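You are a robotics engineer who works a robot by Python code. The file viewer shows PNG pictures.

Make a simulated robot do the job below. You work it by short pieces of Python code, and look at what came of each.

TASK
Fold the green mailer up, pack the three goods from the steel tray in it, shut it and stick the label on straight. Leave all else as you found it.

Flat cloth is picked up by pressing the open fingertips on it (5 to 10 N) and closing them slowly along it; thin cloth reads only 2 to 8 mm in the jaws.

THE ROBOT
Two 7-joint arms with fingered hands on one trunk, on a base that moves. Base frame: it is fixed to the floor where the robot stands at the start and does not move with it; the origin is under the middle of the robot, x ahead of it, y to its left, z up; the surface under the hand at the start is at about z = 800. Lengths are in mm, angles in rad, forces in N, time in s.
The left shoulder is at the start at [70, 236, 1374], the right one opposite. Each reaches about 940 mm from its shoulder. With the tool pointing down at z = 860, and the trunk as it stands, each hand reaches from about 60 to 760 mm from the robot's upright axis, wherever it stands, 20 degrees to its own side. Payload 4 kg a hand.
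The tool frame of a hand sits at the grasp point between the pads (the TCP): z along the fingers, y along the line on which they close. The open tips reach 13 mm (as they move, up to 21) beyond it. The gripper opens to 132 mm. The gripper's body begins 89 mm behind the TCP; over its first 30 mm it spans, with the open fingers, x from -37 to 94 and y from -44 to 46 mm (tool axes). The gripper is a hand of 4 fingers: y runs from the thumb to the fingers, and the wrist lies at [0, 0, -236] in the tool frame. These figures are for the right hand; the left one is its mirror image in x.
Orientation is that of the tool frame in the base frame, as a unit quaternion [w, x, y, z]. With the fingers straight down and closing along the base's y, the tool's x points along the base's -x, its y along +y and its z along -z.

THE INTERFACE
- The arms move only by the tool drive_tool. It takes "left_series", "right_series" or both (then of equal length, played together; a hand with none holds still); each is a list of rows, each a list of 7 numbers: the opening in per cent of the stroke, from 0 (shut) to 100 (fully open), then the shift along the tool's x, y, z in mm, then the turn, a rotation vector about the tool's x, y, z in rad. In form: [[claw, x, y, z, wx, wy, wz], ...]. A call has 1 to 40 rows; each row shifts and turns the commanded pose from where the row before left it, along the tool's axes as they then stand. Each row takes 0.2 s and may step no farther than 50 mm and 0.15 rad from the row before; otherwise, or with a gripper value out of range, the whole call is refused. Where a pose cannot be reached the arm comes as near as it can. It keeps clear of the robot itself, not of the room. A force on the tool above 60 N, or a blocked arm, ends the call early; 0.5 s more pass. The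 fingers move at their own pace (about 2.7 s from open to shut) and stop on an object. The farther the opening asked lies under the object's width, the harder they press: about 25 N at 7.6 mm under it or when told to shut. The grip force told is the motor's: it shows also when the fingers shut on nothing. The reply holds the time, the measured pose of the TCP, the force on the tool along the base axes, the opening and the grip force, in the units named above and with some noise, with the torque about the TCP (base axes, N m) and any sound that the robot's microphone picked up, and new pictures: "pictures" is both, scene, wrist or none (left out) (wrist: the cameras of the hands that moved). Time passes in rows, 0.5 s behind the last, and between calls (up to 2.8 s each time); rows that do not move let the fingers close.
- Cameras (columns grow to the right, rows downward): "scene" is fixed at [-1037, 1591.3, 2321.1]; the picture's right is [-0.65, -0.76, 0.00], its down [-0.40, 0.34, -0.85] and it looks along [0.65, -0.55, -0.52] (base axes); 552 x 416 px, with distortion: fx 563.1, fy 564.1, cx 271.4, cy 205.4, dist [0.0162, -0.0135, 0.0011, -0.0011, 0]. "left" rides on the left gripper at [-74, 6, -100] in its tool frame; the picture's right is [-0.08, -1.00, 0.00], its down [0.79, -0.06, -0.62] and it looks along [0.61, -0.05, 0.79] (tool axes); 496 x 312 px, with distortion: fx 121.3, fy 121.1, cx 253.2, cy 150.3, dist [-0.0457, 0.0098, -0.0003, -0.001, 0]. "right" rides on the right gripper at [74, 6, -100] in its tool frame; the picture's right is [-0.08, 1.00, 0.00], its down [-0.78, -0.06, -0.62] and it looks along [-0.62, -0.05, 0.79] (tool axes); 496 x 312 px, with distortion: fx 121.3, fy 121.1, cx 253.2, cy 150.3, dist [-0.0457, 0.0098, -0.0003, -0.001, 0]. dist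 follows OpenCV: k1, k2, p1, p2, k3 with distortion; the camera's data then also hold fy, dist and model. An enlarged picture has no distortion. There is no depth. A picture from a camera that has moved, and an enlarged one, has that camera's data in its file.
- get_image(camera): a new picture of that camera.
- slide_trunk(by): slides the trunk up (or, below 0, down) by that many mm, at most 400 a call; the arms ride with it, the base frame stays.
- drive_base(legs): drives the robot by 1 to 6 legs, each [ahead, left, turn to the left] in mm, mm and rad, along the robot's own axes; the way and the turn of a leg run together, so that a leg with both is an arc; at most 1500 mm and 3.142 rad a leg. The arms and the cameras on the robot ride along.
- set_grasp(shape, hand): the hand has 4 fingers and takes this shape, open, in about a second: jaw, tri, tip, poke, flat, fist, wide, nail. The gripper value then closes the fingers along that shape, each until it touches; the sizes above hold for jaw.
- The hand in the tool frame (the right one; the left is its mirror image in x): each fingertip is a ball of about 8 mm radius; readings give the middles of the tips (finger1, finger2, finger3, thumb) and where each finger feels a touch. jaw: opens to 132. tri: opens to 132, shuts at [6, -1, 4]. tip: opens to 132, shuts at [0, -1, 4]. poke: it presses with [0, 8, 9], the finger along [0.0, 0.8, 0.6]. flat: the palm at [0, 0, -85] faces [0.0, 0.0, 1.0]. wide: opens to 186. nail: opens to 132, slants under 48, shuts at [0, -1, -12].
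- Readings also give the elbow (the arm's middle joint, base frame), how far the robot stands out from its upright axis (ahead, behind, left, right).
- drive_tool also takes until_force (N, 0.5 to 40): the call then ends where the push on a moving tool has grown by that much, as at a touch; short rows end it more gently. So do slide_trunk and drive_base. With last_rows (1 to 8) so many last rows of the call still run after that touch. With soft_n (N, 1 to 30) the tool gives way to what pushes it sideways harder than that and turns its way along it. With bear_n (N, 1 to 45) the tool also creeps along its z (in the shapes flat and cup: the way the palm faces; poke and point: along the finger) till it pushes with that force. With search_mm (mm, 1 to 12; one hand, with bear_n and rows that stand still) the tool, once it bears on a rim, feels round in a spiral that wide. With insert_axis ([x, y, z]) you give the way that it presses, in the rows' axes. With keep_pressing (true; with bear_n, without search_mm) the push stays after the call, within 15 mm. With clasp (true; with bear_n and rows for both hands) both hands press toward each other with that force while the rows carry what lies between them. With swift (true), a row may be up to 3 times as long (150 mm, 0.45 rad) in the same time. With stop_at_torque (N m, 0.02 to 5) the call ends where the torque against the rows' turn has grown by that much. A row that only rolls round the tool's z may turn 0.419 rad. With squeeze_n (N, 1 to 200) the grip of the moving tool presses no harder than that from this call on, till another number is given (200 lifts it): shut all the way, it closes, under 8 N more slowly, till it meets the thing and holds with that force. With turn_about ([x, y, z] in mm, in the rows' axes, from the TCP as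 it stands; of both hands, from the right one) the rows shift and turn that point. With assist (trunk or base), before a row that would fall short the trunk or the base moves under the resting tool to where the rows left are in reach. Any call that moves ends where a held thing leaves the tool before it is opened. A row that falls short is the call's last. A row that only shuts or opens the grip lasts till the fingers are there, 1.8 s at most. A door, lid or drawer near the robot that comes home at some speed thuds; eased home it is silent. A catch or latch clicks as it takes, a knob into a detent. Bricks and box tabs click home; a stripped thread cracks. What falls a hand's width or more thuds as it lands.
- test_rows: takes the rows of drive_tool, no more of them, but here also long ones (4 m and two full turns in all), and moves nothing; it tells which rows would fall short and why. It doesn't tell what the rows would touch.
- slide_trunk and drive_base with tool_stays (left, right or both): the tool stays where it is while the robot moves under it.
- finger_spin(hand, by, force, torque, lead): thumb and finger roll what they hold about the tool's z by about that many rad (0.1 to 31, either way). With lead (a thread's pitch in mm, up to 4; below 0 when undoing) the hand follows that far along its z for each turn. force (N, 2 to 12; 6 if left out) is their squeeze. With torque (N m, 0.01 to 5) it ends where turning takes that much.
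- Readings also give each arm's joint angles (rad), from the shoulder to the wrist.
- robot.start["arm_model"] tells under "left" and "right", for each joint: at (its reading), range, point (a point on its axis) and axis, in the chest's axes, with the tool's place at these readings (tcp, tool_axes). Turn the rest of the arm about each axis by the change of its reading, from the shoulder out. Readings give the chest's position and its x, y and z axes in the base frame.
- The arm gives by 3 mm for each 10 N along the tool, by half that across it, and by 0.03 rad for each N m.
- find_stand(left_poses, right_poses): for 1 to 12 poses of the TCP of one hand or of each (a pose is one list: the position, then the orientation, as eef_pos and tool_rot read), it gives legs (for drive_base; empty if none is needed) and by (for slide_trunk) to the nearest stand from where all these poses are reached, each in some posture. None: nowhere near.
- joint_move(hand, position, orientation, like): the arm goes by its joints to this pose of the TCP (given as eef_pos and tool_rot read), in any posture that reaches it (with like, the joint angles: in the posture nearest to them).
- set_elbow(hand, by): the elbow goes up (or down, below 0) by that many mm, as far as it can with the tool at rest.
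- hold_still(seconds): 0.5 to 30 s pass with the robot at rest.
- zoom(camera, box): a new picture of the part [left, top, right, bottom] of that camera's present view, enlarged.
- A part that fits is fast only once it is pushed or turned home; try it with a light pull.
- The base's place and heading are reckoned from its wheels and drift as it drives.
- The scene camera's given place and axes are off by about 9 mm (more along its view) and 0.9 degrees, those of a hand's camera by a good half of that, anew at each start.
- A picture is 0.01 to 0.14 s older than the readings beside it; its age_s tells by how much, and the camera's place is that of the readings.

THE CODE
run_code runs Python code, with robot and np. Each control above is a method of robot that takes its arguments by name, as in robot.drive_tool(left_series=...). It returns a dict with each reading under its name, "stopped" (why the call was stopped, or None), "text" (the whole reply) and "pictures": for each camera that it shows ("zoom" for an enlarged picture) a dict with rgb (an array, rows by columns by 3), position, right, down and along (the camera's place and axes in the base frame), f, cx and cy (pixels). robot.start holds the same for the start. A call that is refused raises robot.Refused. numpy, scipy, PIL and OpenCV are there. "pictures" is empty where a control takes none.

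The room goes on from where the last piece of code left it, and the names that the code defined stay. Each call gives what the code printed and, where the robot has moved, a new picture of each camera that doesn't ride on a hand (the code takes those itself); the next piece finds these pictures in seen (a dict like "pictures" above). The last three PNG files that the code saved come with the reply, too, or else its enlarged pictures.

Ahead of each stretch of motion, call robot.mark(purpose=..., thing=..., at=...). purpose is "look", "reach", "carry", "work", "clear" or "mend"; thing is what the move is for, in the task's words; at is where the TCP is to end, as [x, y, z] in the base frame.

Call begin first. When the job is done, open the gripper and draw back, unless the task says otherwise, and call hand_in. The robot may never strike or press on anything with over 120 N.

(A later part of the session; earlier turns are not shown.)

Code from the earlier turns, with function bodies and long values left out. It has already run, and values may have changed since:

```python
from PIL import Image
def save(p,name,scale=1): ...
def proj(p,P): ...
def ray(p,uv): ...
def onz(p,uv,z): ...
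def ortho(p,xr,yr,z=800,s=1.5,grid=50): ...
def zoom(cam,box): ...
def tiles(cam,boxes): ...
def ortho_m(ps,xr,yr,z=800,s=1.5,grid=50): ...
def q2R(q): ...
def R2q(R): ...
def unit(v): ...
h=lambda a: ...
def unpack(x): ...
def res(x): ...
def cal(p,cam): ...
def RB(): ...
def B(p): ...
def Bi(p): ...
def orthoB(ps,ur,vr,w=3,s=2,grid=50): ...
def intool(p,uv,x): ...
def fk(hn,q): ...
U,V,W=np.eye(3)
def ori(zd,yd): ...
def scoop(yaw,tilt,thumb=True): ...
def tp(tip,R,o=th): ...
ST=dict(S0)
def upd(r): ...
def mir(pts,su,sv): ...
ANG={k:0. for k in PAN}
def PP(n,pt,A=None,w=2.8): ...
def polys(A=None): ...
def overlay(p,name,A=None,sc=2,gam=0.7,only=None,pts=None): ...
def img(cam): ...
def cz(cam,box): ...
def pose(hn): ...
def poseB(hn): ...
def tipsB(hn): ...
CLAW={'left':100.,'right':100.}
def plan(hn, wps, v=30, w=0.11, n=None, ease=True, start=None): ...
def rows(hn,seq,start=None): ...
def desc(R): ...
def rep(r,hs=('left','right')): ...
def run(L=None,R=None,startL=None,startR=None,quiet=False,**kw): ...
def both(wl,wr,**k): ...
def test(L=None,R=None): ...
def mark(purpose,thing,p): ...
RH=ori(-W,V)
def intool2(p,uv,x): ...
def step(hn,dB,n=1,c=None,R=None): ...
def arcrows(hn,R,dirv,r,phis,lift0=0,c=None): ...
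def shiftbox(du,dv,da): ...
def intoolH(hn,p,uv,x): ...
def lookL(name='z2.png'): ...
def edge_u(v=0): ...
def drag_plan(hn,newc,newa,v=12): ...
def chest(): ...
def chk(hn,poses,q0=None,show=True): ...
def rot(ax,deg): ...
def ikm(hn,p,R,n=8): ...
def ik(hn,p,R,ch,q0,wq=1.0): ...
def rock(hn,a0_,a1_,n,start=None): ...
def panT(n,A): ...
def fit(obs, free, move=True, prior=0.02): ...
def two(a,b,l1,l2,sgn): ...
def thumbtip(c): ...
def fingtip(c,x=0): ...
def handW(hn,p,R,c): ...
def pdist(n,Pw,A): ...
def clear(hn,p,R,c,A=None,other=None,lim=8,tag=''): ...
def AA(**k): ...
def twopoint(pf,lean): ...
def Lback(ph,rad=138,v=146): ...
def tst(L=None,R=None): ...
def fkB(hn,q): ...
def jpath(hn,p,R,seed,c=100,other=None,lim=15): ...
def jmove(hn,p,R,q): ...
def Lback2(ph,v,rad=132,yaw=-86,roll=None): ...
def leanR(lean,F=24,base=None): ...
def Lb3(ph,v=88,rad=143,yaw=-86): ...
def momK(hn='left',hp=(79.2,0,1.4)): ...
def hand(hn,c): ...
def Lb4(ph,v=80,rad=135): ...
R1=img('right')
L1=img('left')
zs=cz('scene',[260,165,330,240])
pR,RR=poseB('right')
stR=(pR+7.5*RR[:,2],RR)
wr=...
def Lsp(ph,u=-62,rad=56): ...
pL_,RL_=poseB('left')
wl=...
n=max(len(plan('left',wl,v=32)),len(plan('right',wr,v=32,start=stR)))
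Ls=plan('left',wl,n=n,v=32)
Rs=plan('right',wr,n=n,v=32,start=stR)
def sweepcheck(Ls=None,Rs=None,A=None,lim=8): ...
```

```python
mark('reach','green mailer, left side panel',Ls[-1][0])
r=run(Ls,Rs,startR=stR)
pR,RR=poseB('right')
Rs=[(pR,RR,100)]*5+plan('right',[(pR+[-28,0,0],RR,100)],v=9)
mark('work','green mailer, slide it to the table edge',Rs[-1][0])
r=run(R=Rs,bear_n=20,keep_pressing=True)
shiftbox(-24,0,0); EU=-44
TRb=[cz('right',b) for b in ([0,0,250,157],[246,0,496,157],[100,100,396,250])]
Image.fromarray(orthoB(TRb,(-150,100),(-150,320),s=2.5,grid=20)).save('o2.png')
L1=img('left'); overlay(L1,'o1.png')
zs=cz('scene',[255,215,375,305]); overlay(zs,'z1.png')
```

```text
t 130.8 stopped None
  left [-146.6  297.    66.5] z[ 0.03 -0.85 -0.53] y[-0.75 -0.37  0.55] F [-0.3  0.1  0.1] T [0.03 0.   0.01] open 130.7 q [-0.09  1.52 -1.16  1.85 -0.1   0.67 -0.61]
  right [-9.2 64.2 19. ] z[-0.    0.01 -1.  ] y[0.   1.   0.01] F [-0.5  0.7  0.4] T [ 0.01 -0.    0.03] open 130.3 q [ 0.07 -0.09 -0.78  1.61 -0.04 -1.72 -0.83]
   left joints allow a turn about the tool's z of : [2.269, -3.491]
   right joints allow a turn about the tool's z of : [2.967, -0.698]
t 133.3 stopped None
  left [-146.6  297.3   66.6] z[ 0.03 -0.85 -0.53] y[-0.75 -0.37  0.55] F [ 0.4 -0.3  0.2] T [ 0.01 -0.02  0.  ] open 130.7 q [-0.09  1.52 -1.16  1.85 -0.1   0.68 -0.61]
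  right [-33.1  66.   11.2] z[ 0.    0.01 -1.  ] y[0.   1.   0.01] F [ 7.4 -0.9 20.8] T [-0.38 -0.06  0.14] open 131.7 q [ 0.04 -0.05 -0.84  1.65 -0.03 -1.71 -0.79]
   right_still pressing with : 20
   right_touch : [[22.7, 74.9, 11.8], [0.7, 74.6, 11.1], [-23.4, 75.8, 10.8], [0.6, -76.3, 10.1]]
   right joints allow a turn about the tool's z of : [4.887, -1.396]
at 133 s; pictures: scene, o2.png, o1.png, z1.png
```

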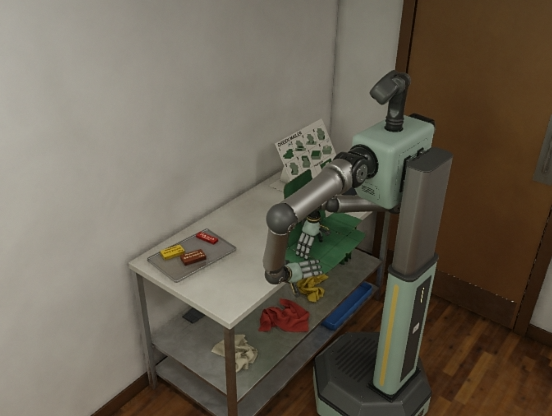

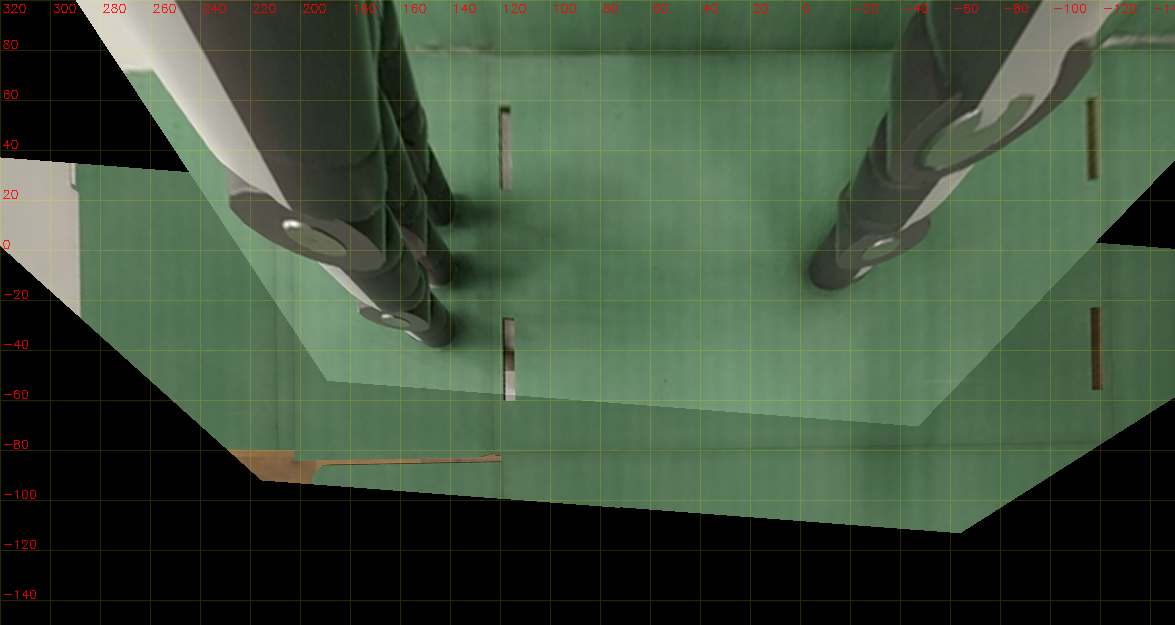

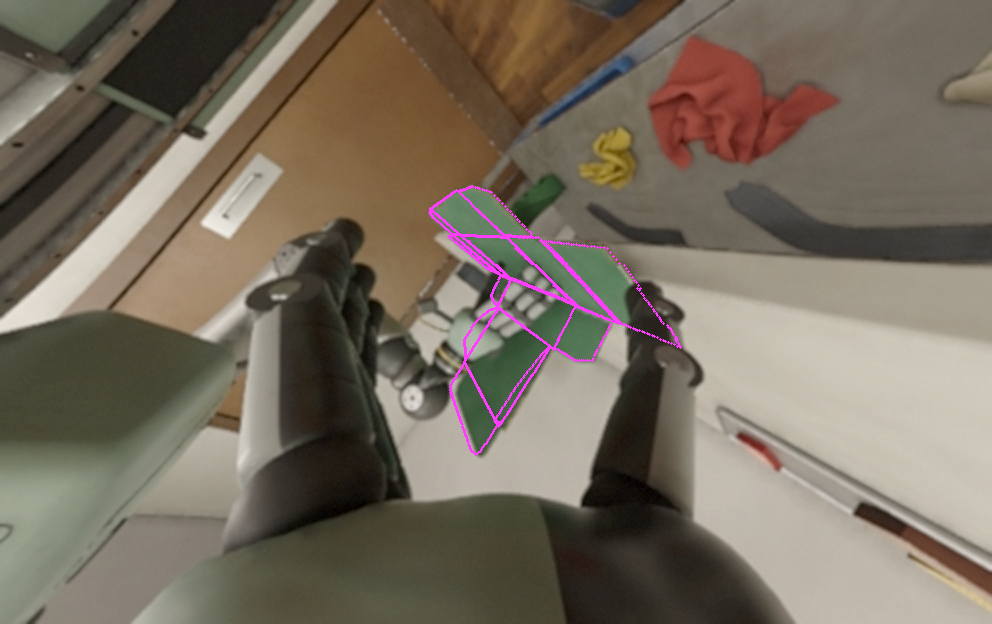

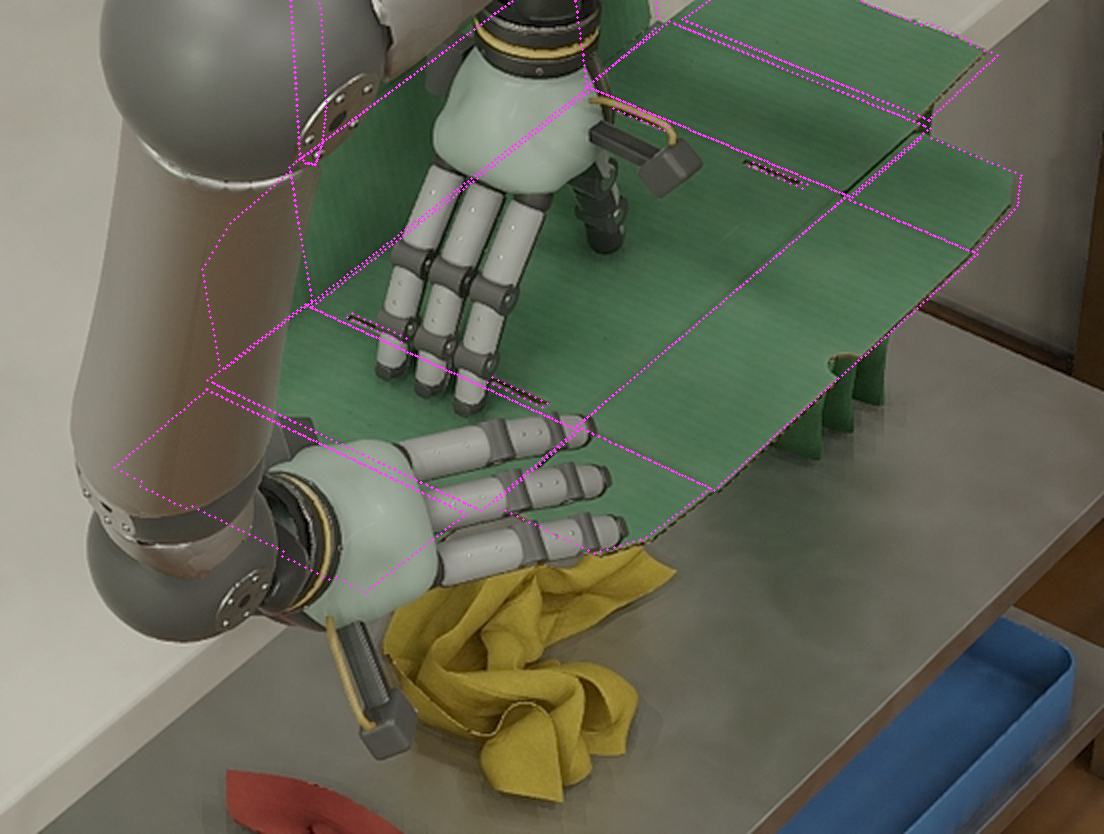

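```python
shiftbox(0.3,-0.5,0.9); EU=-40
r=upd(robot.drive_tool(right_series=step('right',[2.5,0,0],1)+step('right',[0,0,0],2),bear_n=32,keep_pressing=True)); rep(r,['right'])
def Lsp(ph,u=-57,rad=62):
    tip=np.array([u,205.5,1.4])+rot(U,ph)@np.array([0,rad,-11]); return tp(tip,scoop(-88,np.interp(ph,[0,140],[62,50]))@rot(W,45),thumbtip(100))
R0_=Lsp(0)[1]
wl=[(*tp((-58,303,-18),R0_,thumbtip(100)),100),(*tp((-57,272,-21),R0_,thumbtip(100)),100)]
wl2=[(*Lsp(2,-57,64),100),(*Lsp(20,-55,60),100),(*Lsp(45,-50,58),100),(*Lsp(70,-46,57),100)]
La=plan('left',wl,v=22); Lb=plan('left',wl2,v=13,start=La[-1][:2]); Ls=La+Lb+[Lb[-1]]*2
sweepcheck(La,lim=5); t=tst(Ls); print(t)
if 'every row' in t:
    mark('work','green mailer, left inner wall',Ls[-1][0])
    r=run(Ls); print(momK('left',(0,205.5,1.4)))
    ANG.update(sL=35,iL=35)
    R1=img('right'); L1=img('left'); Image.fromarray(np.vstack([overlay(R1,None),overlay(L1,None)])).save('o1.png')
    zs=cz('scene',[255,215,375,305]); overlay(zs,'z1.png')
```

```text
t 134.4 stopped None
  right [-7.2 68.7 12.6] z[ 0.01  0.01 -1.  ] y[0.01 1.   0.01] F [ 2.9 -1.1 32.6] T [-0.38  0.05  0.13] open 131.9 q [ 0.04 -0.06 -0.83  1.64 -0.04 -1.7  -0.79]
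   left_mean force : [0.05, 0.07, 0.38]
   right_mean force : [2.43, -1.0, 31.56]
   right_still pressing with : 32
   right_touch : [[22.7, 75.3, 11.5], [-0.5, 75.1, 11.4], [-22.7, 73.8, 11.2], [0.0, -78.9, 8.8]]
   right joints allow a turn about the tool's z of : [2.967, -1.571]
3 left [-110.  257.   28.] iL/t1:3.4 iL/t0:3.5
4 left [-110.  248.   28.] iL/t1:-2.8 iL/t0:1.1
every row is in reach
t 137.9 stopped None
  left [-97.9 206.1  96.1] z[ 0.03 -0.83 -0.56] y[-0.69 -0.42  0.59] F [-1.2  2.4 -2.2] T [0.   0.1  0.05] open 130.6 q [-0.03  1.48 -1.08  2.1  -0.19  0.36 -0.43]
  right [-7.3 68.4 12.7] z[ 0.    0.01 -1.  ] y[0.01 1.   0.01] F [ 1.  -2.6 30.9] T [-0.37  0.07  0.09] open 131.4 q [ 0.04 -0.06 -0.84  1.64 -0.04 -1.7  -0.79]
   left_mean force : [-1.34, 1.68, -1.59]
   left_touch : [None, None, None, [4.2, -71.3, 7.6]]
   right_mean force : [1.89, -1.93, 32.0]
   right_still pressing with : 32
   right_touch : [[23.7, 75.9, 11.7], [-0.1, 75.7, 11.2], [-23.0, 73.8, 11.1], [-0.4, -79.3, 10.5]]
   left joints allow a turn about the tool's z of : [2.443, -3.316]
[-182. -142. -139.]
at 138 s; pictures: scene, o1.png, z1.png
```

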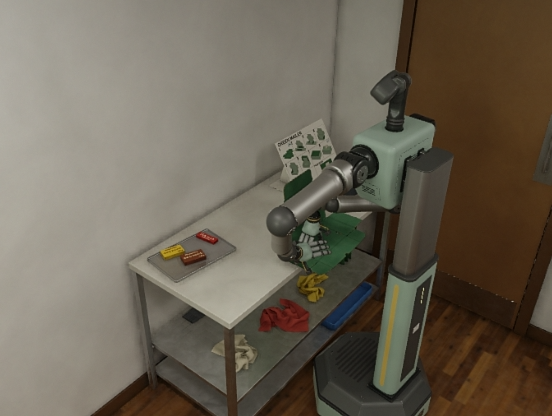

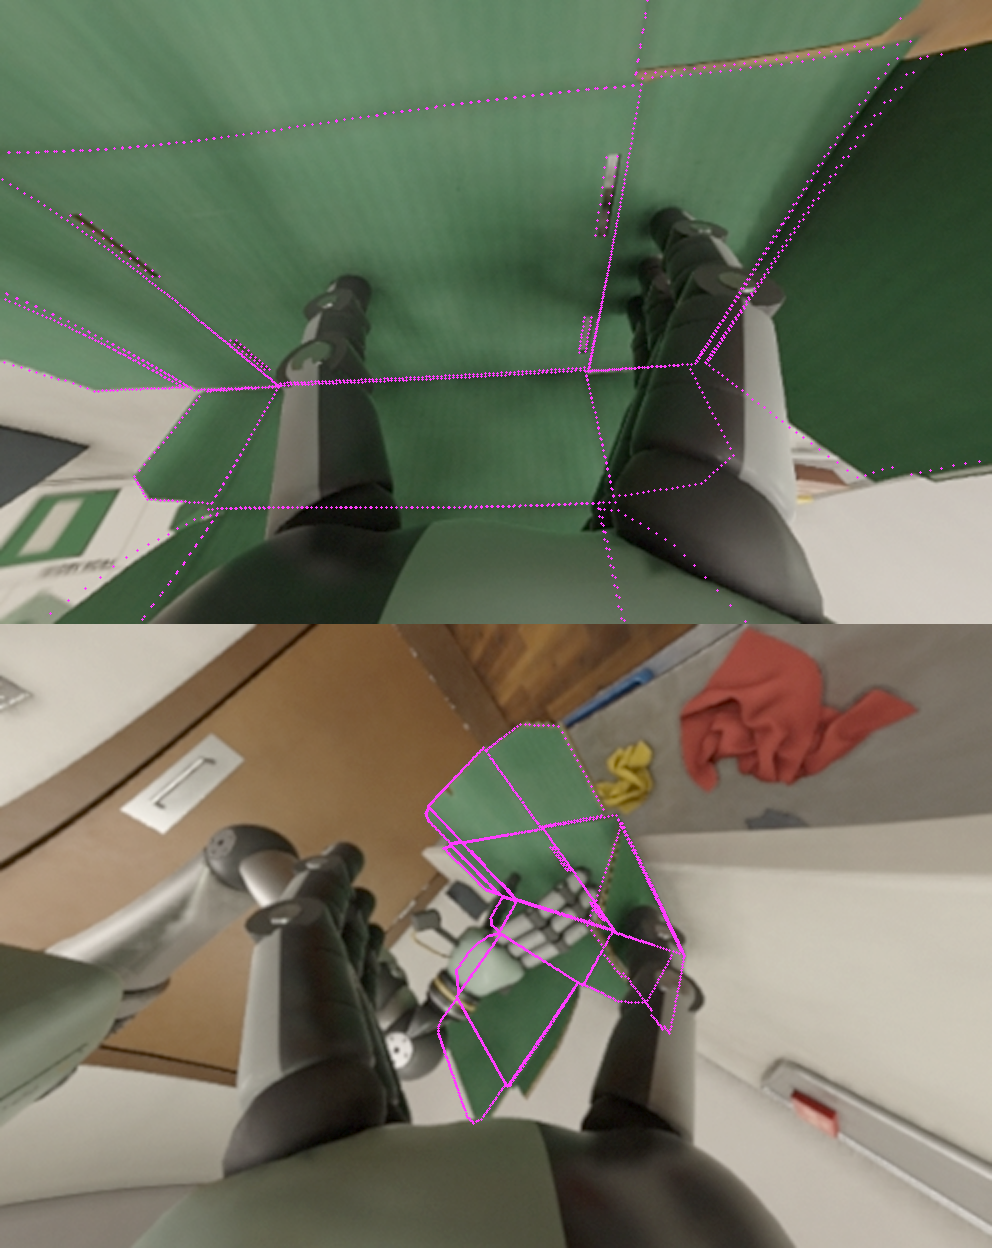

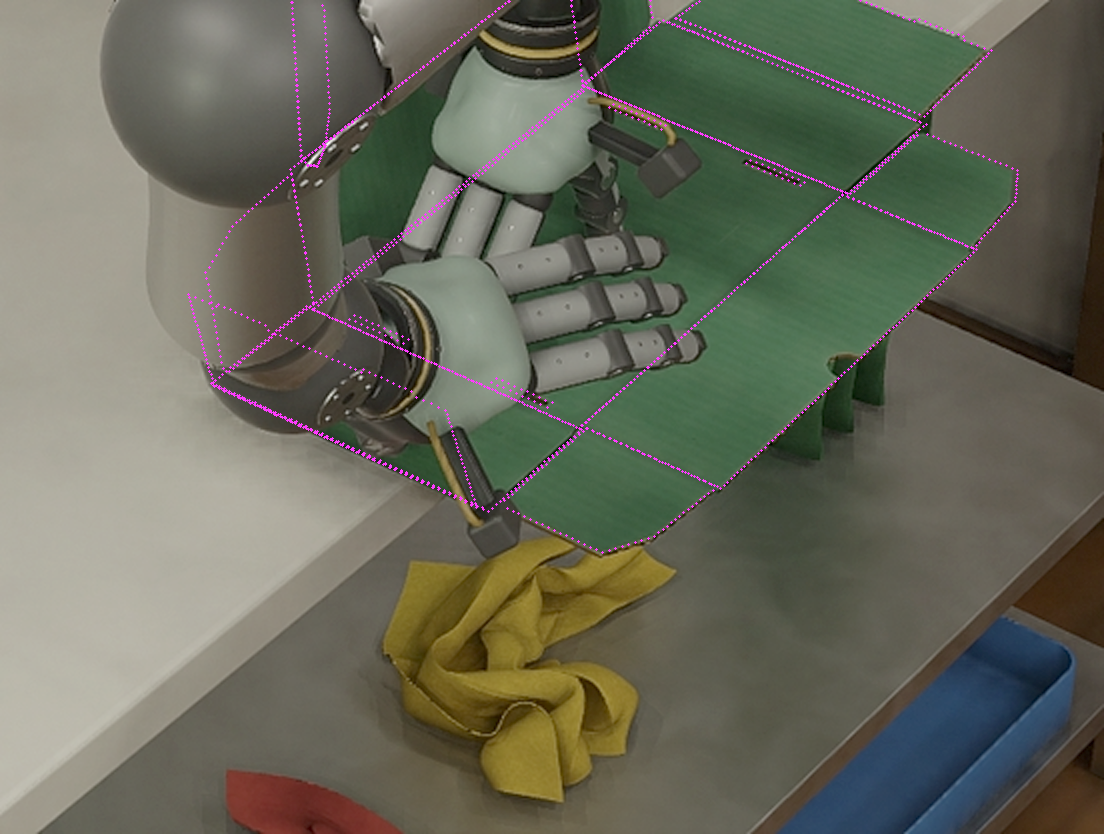

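```python
Ls=plan('left',[(*Lsp(ph,-48,57),100) for ph in (90,108,122,133)],v=14); Ls+=[Ls[-1]]*2
sweepcheck(Ls[-3:-2],A=AA(sL=68,iL=68))
r=run(Ls); print(momK('left',(0,205.5,1.4)))
ANG.update(sL=68,iL=68)
zl=cz('left',[265,80,375,190]); overlay(zl,'o1.png',only=['oL','sL','iL'])
```

```text
0 left [-100.  142.   94.] iL/ttip:-0.4 iL/t0:7.3
t 140.0 stopped None
  left [-100.   143.3   96. ] z[ 0.03 -0.77 -0.64] y[-0.69 -0.48  0.54] F [0.1 1.4 0.4] T [ 0.1  -0.03  0.1 ] open 131.8 q [ 0.07  1.36 -1.13  2.22 -0.28  0.04 -0.37]
  right [-7.2 68.6 12.8] z[ 0.    0.01 -1.  ] y[0.01 1.   0.01] F [ 1.6 -3.3 31.6] T [-0.36  0.07  0.13] open 132.0 q [ 0.04 -0.06 -0.84  1.65 -0.04 -1.71 -0.79]
   left_mean force : [-0.12, 1.56, 0.1]
   left_touch : [None, None, None, [0.8, -74.2, 13.6]]
   right_mean force : [1.23, -2.61, 32.3]
   right_still pressing with : 32
   right_touch : [[23.4, 75.6, 10.8], [0.6, 74.1, 11.5], [-23.7, 74.7, 11.1], [0.2, -77.0, 9.9]]
   left joints allow a turn about the tool's z of : [2.618, -3.316]
[-57.  -0. -41.]
at 140 s; pictures: scene, o1.png
```

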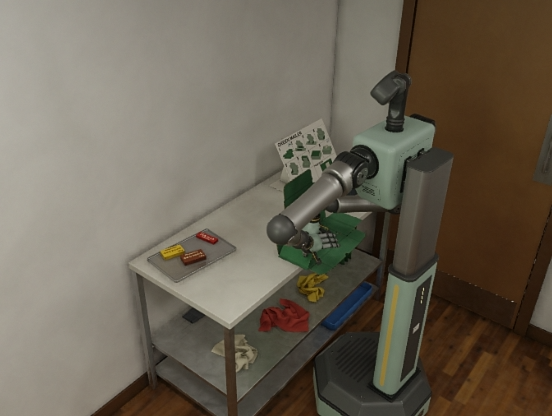

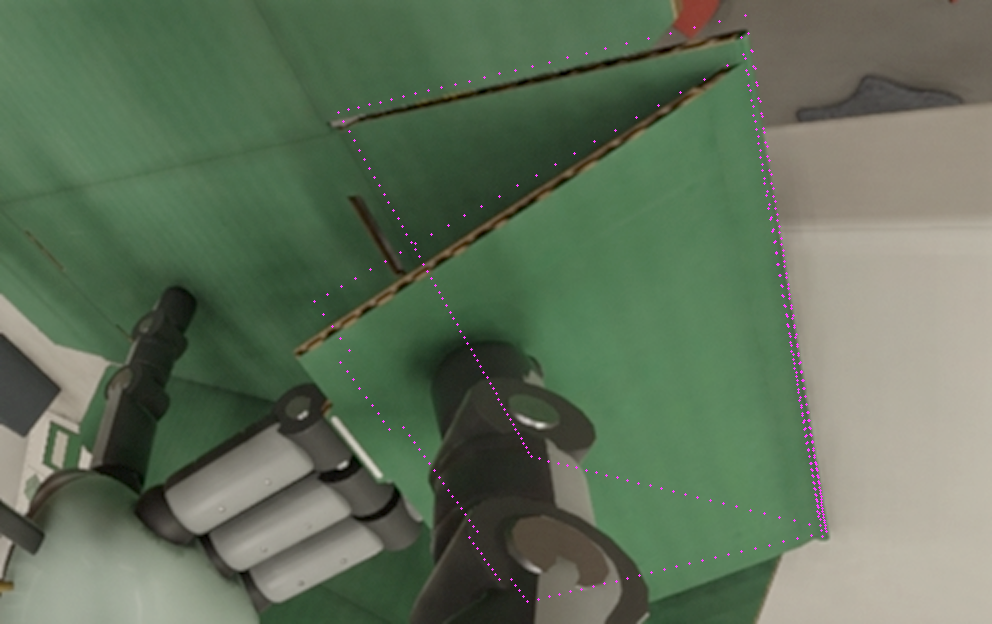

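```python
wl=[(*Lsp(ph,-48,57),100) for ph in (110,85,60)]+[(*tp((-70,275,62),Lsp(50)[1],thumbtip(100)),100),((-170,255,105),scoop(-65,55)@rot(W,20),100)]
Ls=plan('left',wl,v=26); print(tst(Ls))
mark('clear','green mailer, left inner wall',Ls[-1][0])
r=run(Ls)
r=upd(robot.set_grasp(shape='poke',hand='left')); rep(r,['left']); print(ST['left_fingertips'])
ANG.update(sL=32,iL=32)
L1=img('left'); R1=img('right'); Image.fromarray(np.vstack([overlay(R1,None),overlay(L1,None)])).save('o1.png')
zs=cz('scene',[255,215,375,305]); overlay(zs,'z1.png',only=['iL'])
```

```text
every row is in reach
t 143.8 stopped None
  left [-168.   254.   104.1] z[ 0.34 -0.75 -0.57] y[-0.09 -0.63  0.77] F [-0.1  0.1  0.3] T [-0.02 -0.03  0.03] open 131.8 q [-0.27  1.59 -1.45  2.19  0.55  0.3   0.04]
  right [-8.4 67.1 13.1] z[ 0.01  0.01 -1.  ] y[0.01 1.   0.01] F [ 0.2 -3.2 32.3] T [-0.35  0.05  0.03] open 131.8 q [ 0.04 -0.06 -0.84  1.65 -0.04 -1.71 -0.79]
   right_still pressing with : 32
   right_touch : [[22.9, 74.0, 11.0], [0.3, 74.2, 11.5], [-23.1, 73.7, 11.7], [0.0, -77.8, 10.2]]
   left joints allow a turn about the tool's z of : [2.967, -2.967]
t 145.4 stopped None
  left [-167.9  254.1  104.2] z[ 0.34 -0.75 -0.57] y[-0.09 -0.63  0.77] F [-0.8  0.5  0.4] T [ 0.    0.02 -0.02] open 0.0 q [-0.27  1.59 -1.45  2.19  0.55  0.3   0.04]
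   right_still pressing with : 32
   right_touch : [[24.3, 76.1, 10.4], [1.1, 78.6, 11.0], [-22.5, 73.8, 10.6], [-0.4, -77.6, 9.8]]
[[-23.4, 9.0, -28.6], [-0.3, 10.9, -31.4], [22.4, 9.2, -30.0], [0.1, 3.1, 4.0]]
at 145 s; pictures: scene, o1.png, z1.png
```

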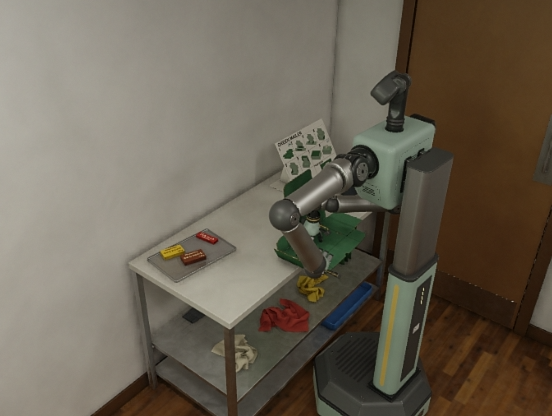

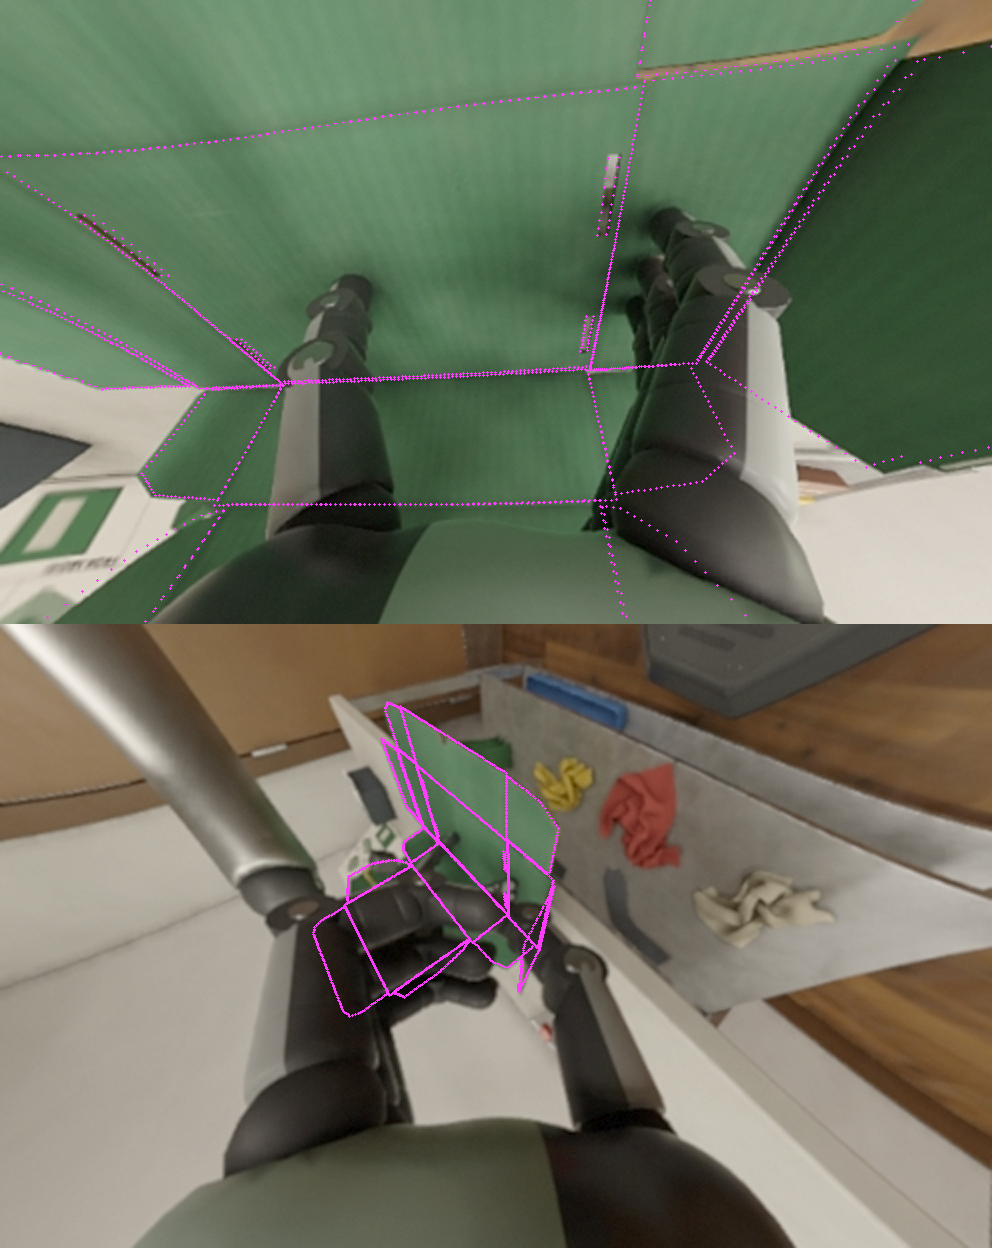

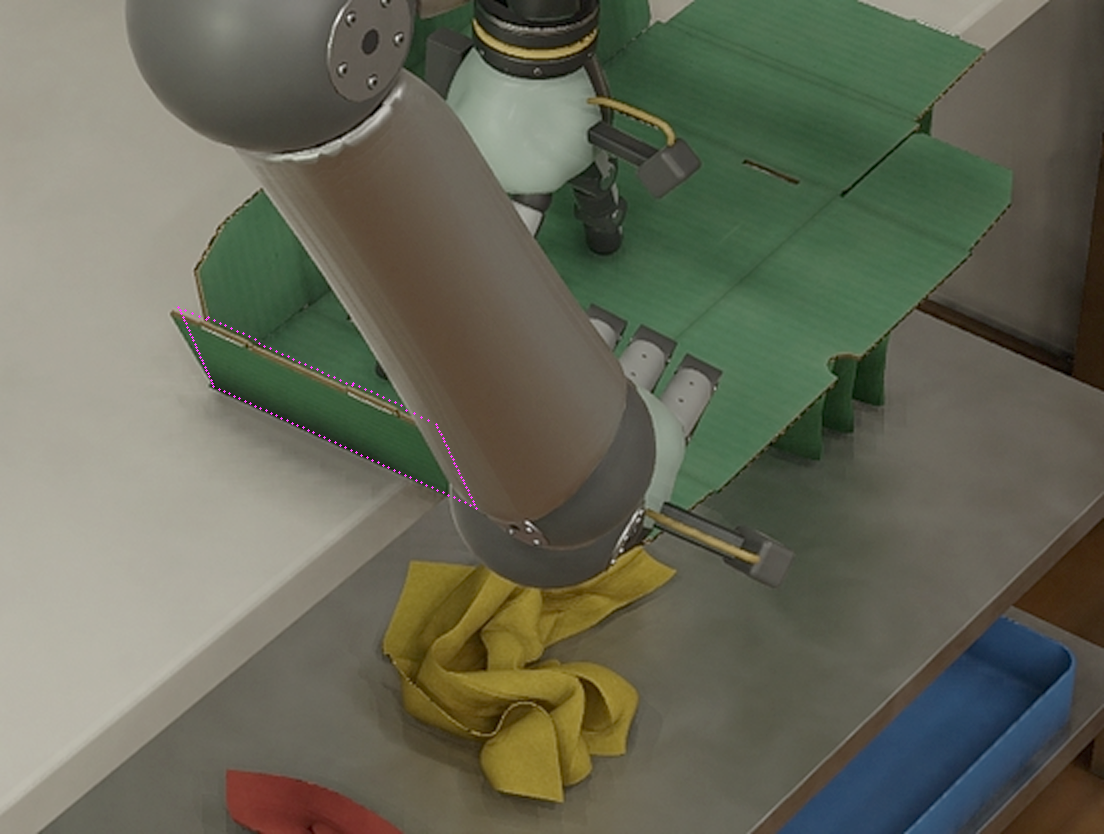

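```python
ANG.update(sL=30,iL=30)
SHAPE={'left':'poke','right':'jaw'}
_hand2=hand
def hand(hn,c):
    n,P_,r=_hand2(hn,c)
    if SHAPE[hn]!='poke': return n,P_,r
    keep=[i for i,k in enumerate(n) if k in('palm','cam','wr','box')]; S=[(n[i],P_[i],r[i]) for i in keep]
    def chain(name,x,pts,rs):
        pts=np.array(pts,float)
        for i in range(3):
            for t in (0,.33,.66): S.append((name+str(i) if (i or t) else name+'tip',[x,*(pts[i]+(pts[i+1]-pts[i])*t)],rs[i]+(rs[i+1]-rs[i])*t+(1.5 if i and t==0 else 0)))
    for x in (-23,0,23): chain('f',x,[(10,-30),(36,-31),(57,-57),(24,-95)],[8.5,9.5,10.5,11])
    chain('t',0,[(3,4),(-17,-11),(-33,-43),(-28,-95)],[9.5,10.5,11.5,12])
    return [s[0] for s in S],np.array([s[1] for s in S],float),np.array([s[2] for s in S],float)
PK=np.array([0,3.,4.]); CLAW['left']=100
def Lfr(ph,v=88,rad=63):
    tip=np.array([-79.2,v,1.4])+rot(V,ph)@np.array([-rad,0,-11]); return tp(tip,scoop(-25,np.interp(ph,[0,60,138],[27,27,22])),PK)
pRh=np.array([20,-50,13.]); 
for ph in (0,20,45,70,95,120,138): clear('left',*Lfr(ph),100,AA(F=ph),(pRh,RH,100),tag=ph)
clear('right',pRh,RH,100,AA(F=140))
pR,RR=poseB('right'); stR=(pR+10*RR[:,2],RR)
wr=[(pR+[0,-3,16],RH,100),((16,-40,34),RH,100),(pRh+[0,0,4],RH,100)]
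R0_=Lfr(0)[1]
wl=[((-190,150,55),scoop(-35,35),100),(*tp((-180,100,-8),R0_,PK),100),(*tp((-160,93,-15),R0_,PK),100),(*tp((-143,88,-15),R0_,PK),100)]
n=max(len(plan('left',wl,v=26)),len(plan('right',wr,v=26,start=stR)))
Ls=plan('left',wl,n=n,v=26); Rs=plan('right',wr,n=n,v=26,start=stR)
sweepcheck(Ls,Rs,lim=5); print(n,tst(Ls,Rs))
L2=plan('left',[(*Lfr(ph),100) for ph in (3,25,50,75,100,120,138)],v=16,start=Ls[-1][:2]); print(len(L2),tst(Ls+L2))
```

```text
0 left [-146.   90.   -7.] F/t0:-3.4 F/t1:-2.8 F/ttip:0.1
20 left [-146.   90.   15.] F/ttip:0.1 F/t0:1.0 F/t1:3.3
45 left [-136.   90.   40.] F/ttip:0.1 F/t0:4.0 F/ftip:6.1
70 left [-115.   90.   59.] F/ttip:0.1 F/t0:6.2 F/ftip:7.7
95 left [-89.  90.  67.] F/ttip:0.1 F/t0:7.2
120 left [-61.  90.  64.] F/ttip:0.1 F/t0:7.0
138 left [-44.  90.  54.] F/ttip:0.1 F/t0:6.2
 right [ 20. -50.  13.] base/ftip:-3.3 base/ttip:-2.7 base/t0:4.6 base/f0:4.7 F/f1:6.0 oR/ttip:-3.0 oR/t0:4.6 table/ftip:-0.5 table/ttip:-0.2 table/t0:7.4 table/f0:7.5
0 right [-8. 67.  7.] base/ttip:-9.2 base/t0:-1.6 oL/ftip:-8.5 oL/f0:-1.2 table/ttip:-6.4 table/ftip:-6.3 table/t0:1.2 table/f0:1.7
1 right [-8. 67. 17.] base/ttip:1.0 oL/ftip:1.0 table/ftip:3.8 table/ttip:3.8
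14 left [-153.   92.  -13.] F/t0:3.4
14 right [ 19. -49.  20.] base/ftip:3.9 base/ttip:4.3 oR/ttip:4.2
15 left [-147.   90.  -13.] F/t1:1.3 F/t0:1.7
15 right [ 20. -50.  17.] base/ftip:0.7 base/ttip:1.2 oR/ttip:1.0 table/ftip:3.5 table/ttip:3.8
16 every row is in reach
13 every row is in reach
at 145 s; pictures: scene
```

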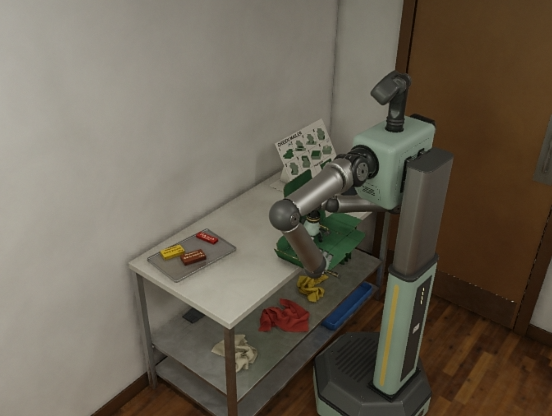

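```python
def cmdstart(hn):
    p,R=poseB(hn); F=np.array(ST.get(hn+'_mean force',ST[hn+'_wrist_force']))@RB(); F2=np.array(ST[hn+'_wrist_force'])@RB()
    if np.linalg.norm(F-F2)>3: F=F2
    return p-F*np.array([.35,.25,.23]),R
stR=cmdstart('right')
Ls=plan('left',wl,n=n,v=26); Rs=plan('right',wr,n=n,v=26,start=stR)
mark('reach','green mailer, front wall',Ls[-1][0])
r=run(Ls,Rs,startR=stR)
r=upd(robot.drive_tool(right_series=step('right',[0,0,0],6),bear_n=32,keep_pressing=True)); rep(r,['right'])
Ls=plan('left',[(*Lfr(ph),100) for ph in (3,25,50,75,100)],v=14); Ls+=[Ls[-1]]*2
mark('work','green mailer, front wall',Ls[-1][0])
r=run(Ls); print(momK('left',(-79.2,0,1.4)))
ANG.update(F=100)
R1=img('right'); L1=img('left'); Image.fromarray(np.vstack([overlay(R1,None),overlay(L1,None)])).save('o1.png')
zs=cz('scene',[265,205,385,295]); overlay(zs,'z1.png')
```

```text
t 149.1 stopped None
  left [-149.9   90.   -14.5] z[ 0.41 -0.19 -0.89] y[ 0.81 -0.38  0.46] F [-0.8  0.7  0.7] T [-0.01 -0.01 -0.01] open 0.0 q [-0.29  0.65 -1.35  2.1   0.97 -0.88  0.12]
  right [ 18.7 -52.5  14.2] z[-0.  0. -1.] y[0.01 1.   0.  ] F [-2.4  2.3 10.7] T [-0.14  0.   -0.03] open 131.8 q [-0.06  0.01 -0.52  1.79 -0.11 -1.73 -1.04]
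   right_touch : [[22.9, 74.5, 12.7], [0.1, 74.5, 12.4], [-22.9, 74.1, 11.6], [0.3, -74.3, 11.5]]
   left joints allow a turn about the tool's z of : [3.665, -3.491]
   right joints allow a turn about the tool's z of : [5.061, -1.92]
t 150.8 stopped None
  right [ 18.1 -51.   12.2] z[ 0.    0.01 -1.  ] y[0.01 1.   0.01] F [-7.   1.2 33.1] T [-0.05  0.1  -0.05] open 130.6 q [-0.06  0.   -0.52  1.78 -0.11 -1.72 -1.05]
   left_mean force : [0.04, 0.16, 0.1]
   right_mean force : [-6.06, 0.38, 28.77]
   right_still pressing with : 32
   right_touch : [[23.1, 76.2, 10.6], [0.4, 75.0, 10.6], [-22.5, 75.9, 11.3], [-0.3, -80.5, 10.5]]
   right joints allow a turn about the tool's z of : [5.061, -2.094]
t 153.9 stopped None
  left [-84.1  89.5  69.9] z[ 0.37 -0.17 -0.91] y[ 0.83 -0.38  0.41] F [-2.9 -0.5  0. ] T [-0.02  0.01  0.01] open 0.0 q [-0.43  0.39 -0.97  2.33  1.24 -1.15 -0.63]
  right [ 18.9 -50.9  12.3] z[ 0.    0.01 -1.  ] y[0.01 1.   0.01] F [-4.2  0.2 32.7] T [-0.22  0.05 -0.11] open 131.9 q [-0.06  0.01 -0.52  1.78 -0.11 -1.72 -1.04]
   left_mean force : [-3.87, -1.12, -0.87]
   left_touch : [None, None, None, [6.0, 5.9, 13.1]]
   right_mean force : [-4.52, 0.11, 32.84]
   right_still pressing with : 32
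   right_touch : [[23.4, 74.9, 10.9], [-0.7, 74.9, 11.1], [-23.1, 75.2, 11.5], [0.4, -77.6, 10.5]]
   left joints allow a turn about the tool's z of : [5.76, -2.443]
[ -79. -266.  371.]
at 154 s; pictures: scene, o1.png, z1.png
```

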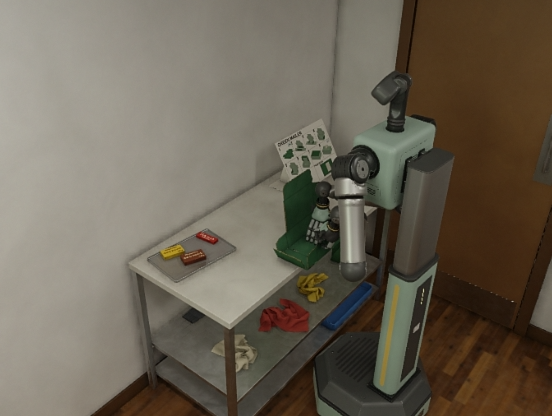

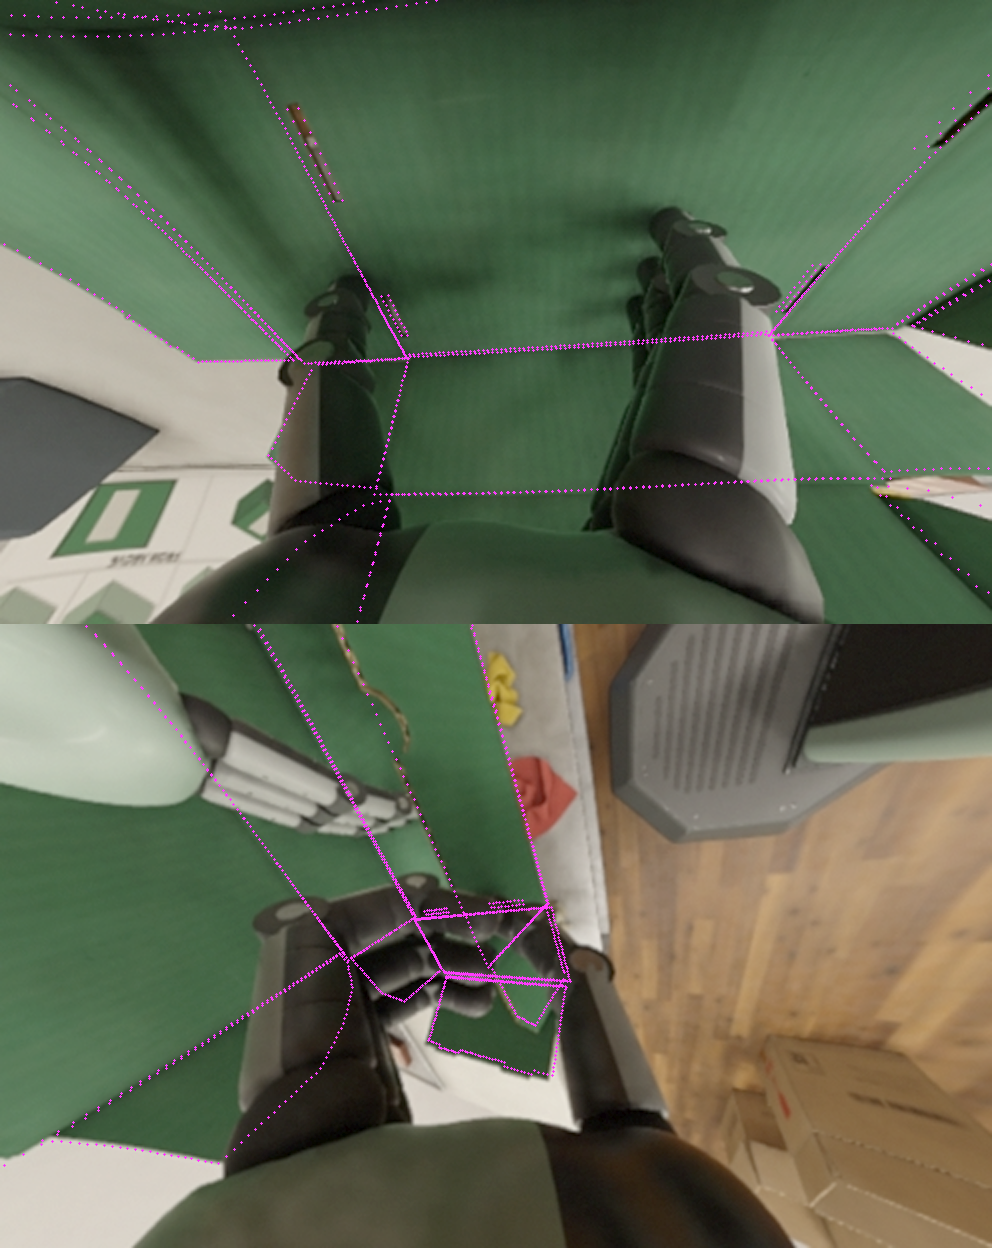

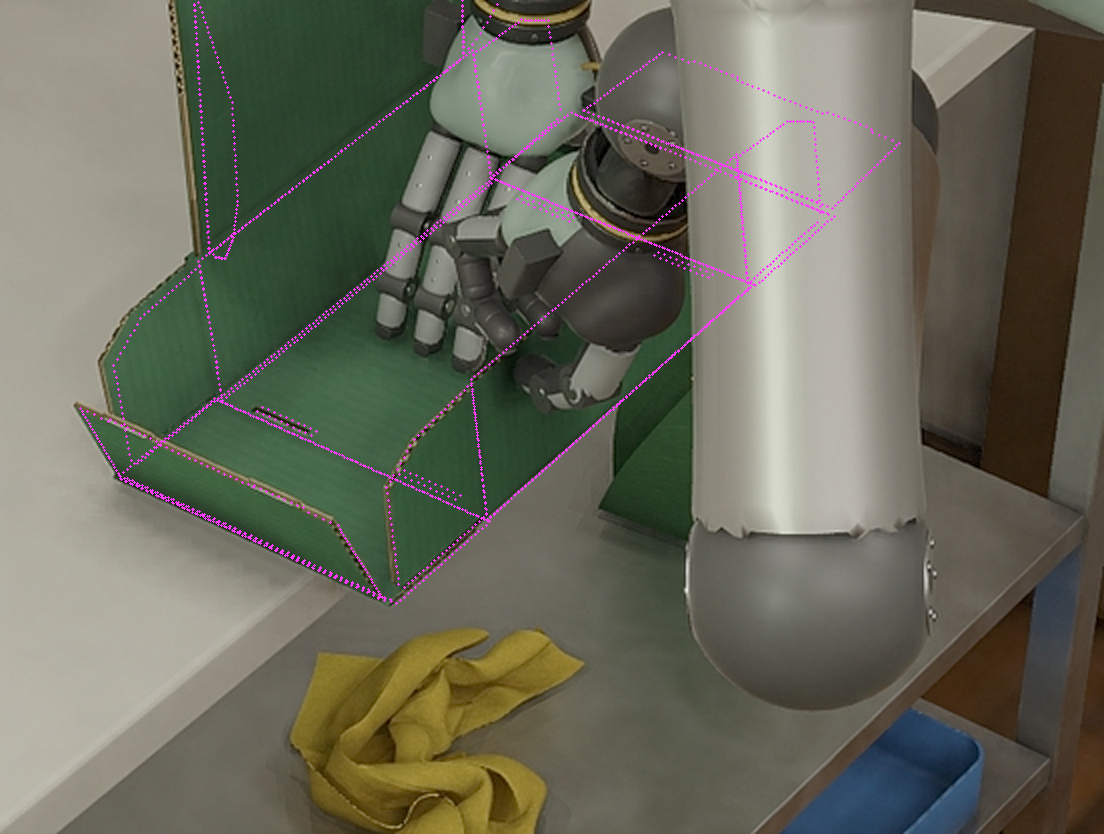

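```python
Ls=plan('left',[(*Lfr(ph),100) for ph in (115,130,141)],v=12); Ls+=[Ls[-1]]*3
r=run(Ls); print(momK('left',(-79.2,0,1.4)))
ANG.update(F=138)
zs=cz('scene',[265,205,385,295]); 
R1=img('right'); overlay(R1,'o1.png'); overlay(zs,'z1.png')
```

```text
t 156.2 stopped None
  left [-41.6  89.9  53.3] z[ 0.34 -0.16 -0.93] y[ 0.84 -0.39  0.37] F [-9.2  0.8  7.2] T [0.01 0.06 0.02] open 0.0 q [-0.41  0.3  -0.77  2.24  0.97 -1.27 -0.53]
  right [ 19.2 -51.1  12.4] z[ 0.    0.01 -1.  ] y[0.01 1.   0.01] F [-1.   1.3 30.8] T [-0.15  0.03 -0.2 ] open 131.6 q [-0.06  0.01 -0.52  1.78 -0.11 -1.72 -1.04]
   left_mean force : [-7.92, -2.42, 6.93]
   left_touch : [None, None, None, [6.0, 3.6, 13.6]]
   right_mean force : [-1.77, 1.07, 31.24]
   right_still pressing with : 32
   right_touch : [[23.8, 76.2, 10.8], [0.4, 75.2, 9.9], [-23.3, 73.7, 10.8], [0.7, -78.3, 10.1]]
   left joints allow a turn about the tool's z of : [6.109, -1.047]
[ 667. -631.  740.]
at 156 s; pictures: scene, o1.png, z1.png
```

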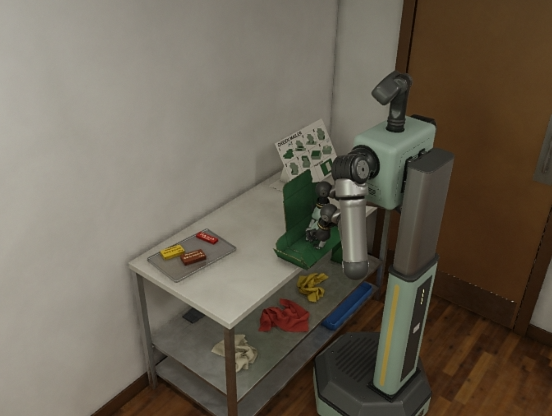

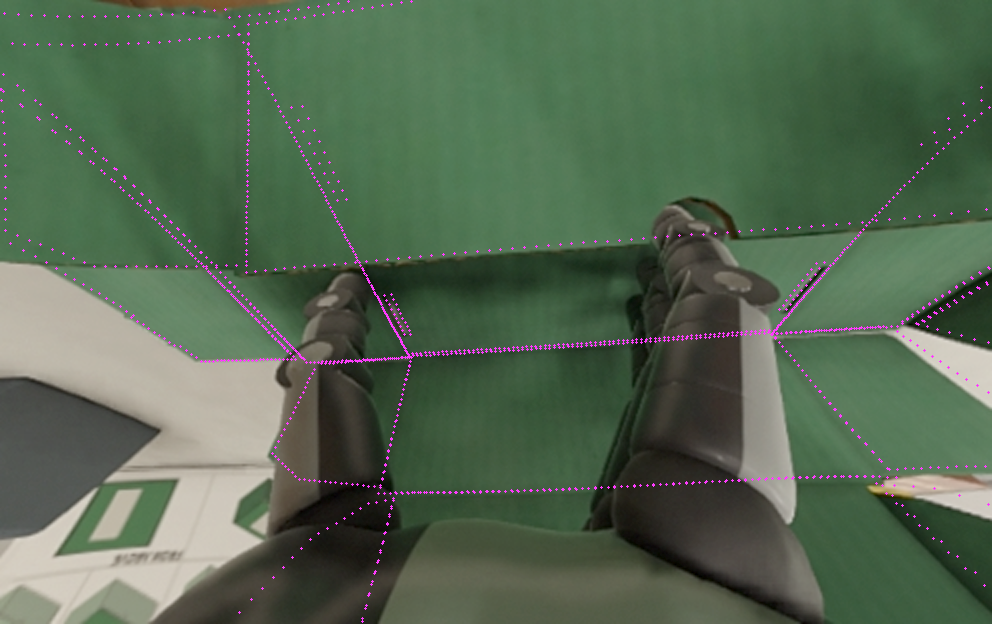

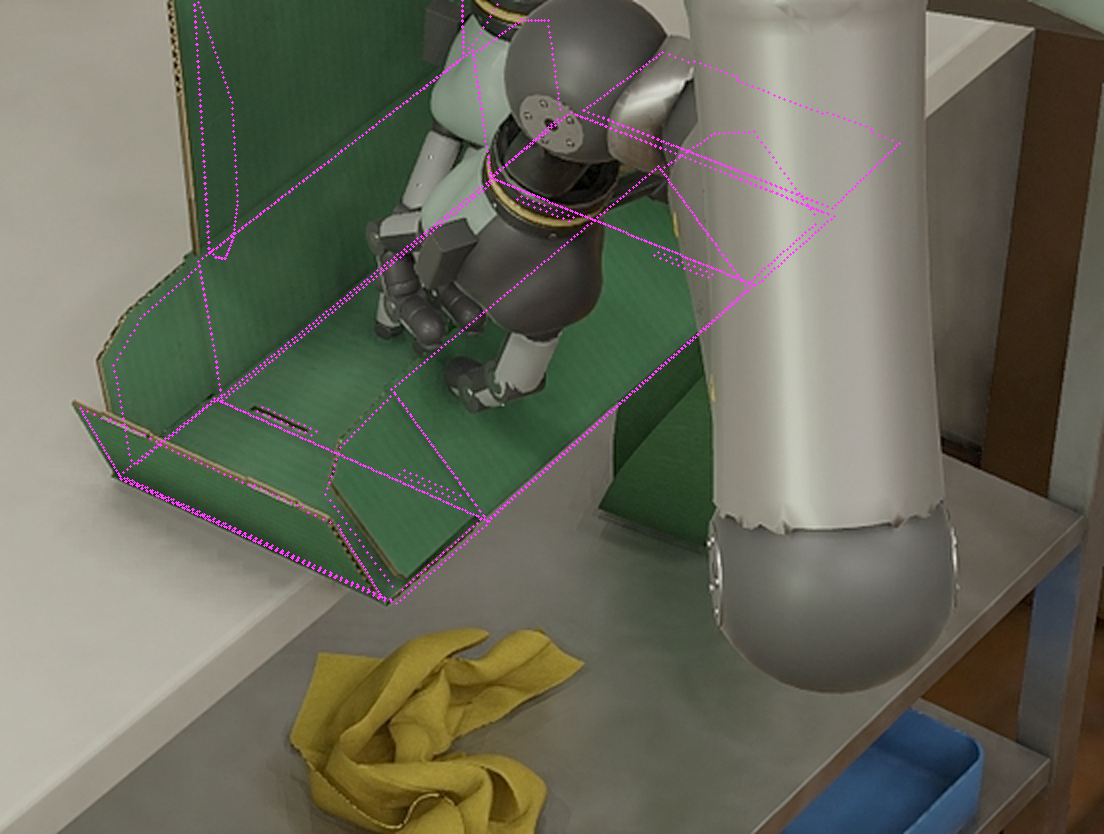

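```python
wl=[(*Lfr(ph),100) for ph in (120,95,72)]+[(*tp((-122,130,56),scoop(-15,22),PK),100),(*tp((-120,176,50),scoop(-10,20),PK),100)]
Ls=plan('left',wl,v=22); print(tst(Ls))
mark('reach','green mailer, left front ear',Ls[-1][0])
r=run(Ls)
ANG.update(F=78,K=75,lid=6)
zs=cz('scene',[255,185,375,295]); 
R1=img('right'); L1=img('left'); Image.fromarray(np.vstack([overlay(R1,None),overlay(L1,None)])).save('o1.png'); overlay(zs,'z1.png')
```

```text
every row is in reach
t 159.5 stopped None
  left [-121.1  175.    49.6] z[ 0.34 -0.05 -0.94] y[ 0.92 -0.16  0.34] F [-0.2  0.7  0.2] T [ 0.02 -0.03  0.02] open 0.0 q [-0.64  0.55 -0.83  2.38  1.09 -1.1  -0.22]
  right [ 19.4 -51.2  12.7] z[ 0.    0.01 -1.  ] y[0.01 1.   0.01] F [-2.8  1.1 32.7] T [-0.21  0.08 -0.21] open 131.7 q [-0.06  0.01 -0.52  1.78 -0.11 -1.72 -1.04]
   right_still pressing with : 32
   right_touch : [[22.4, 73.5, 11.3], [-0.2, 75.1, 11.7], [-23.1, 73.9, 11.3], [-0.2, -77.9, 10.1]]
   left joints allow a turn about the tool's z of : [3.142, -3.491]
at 160 s; pictures: scene, o1.png, z1.png
```

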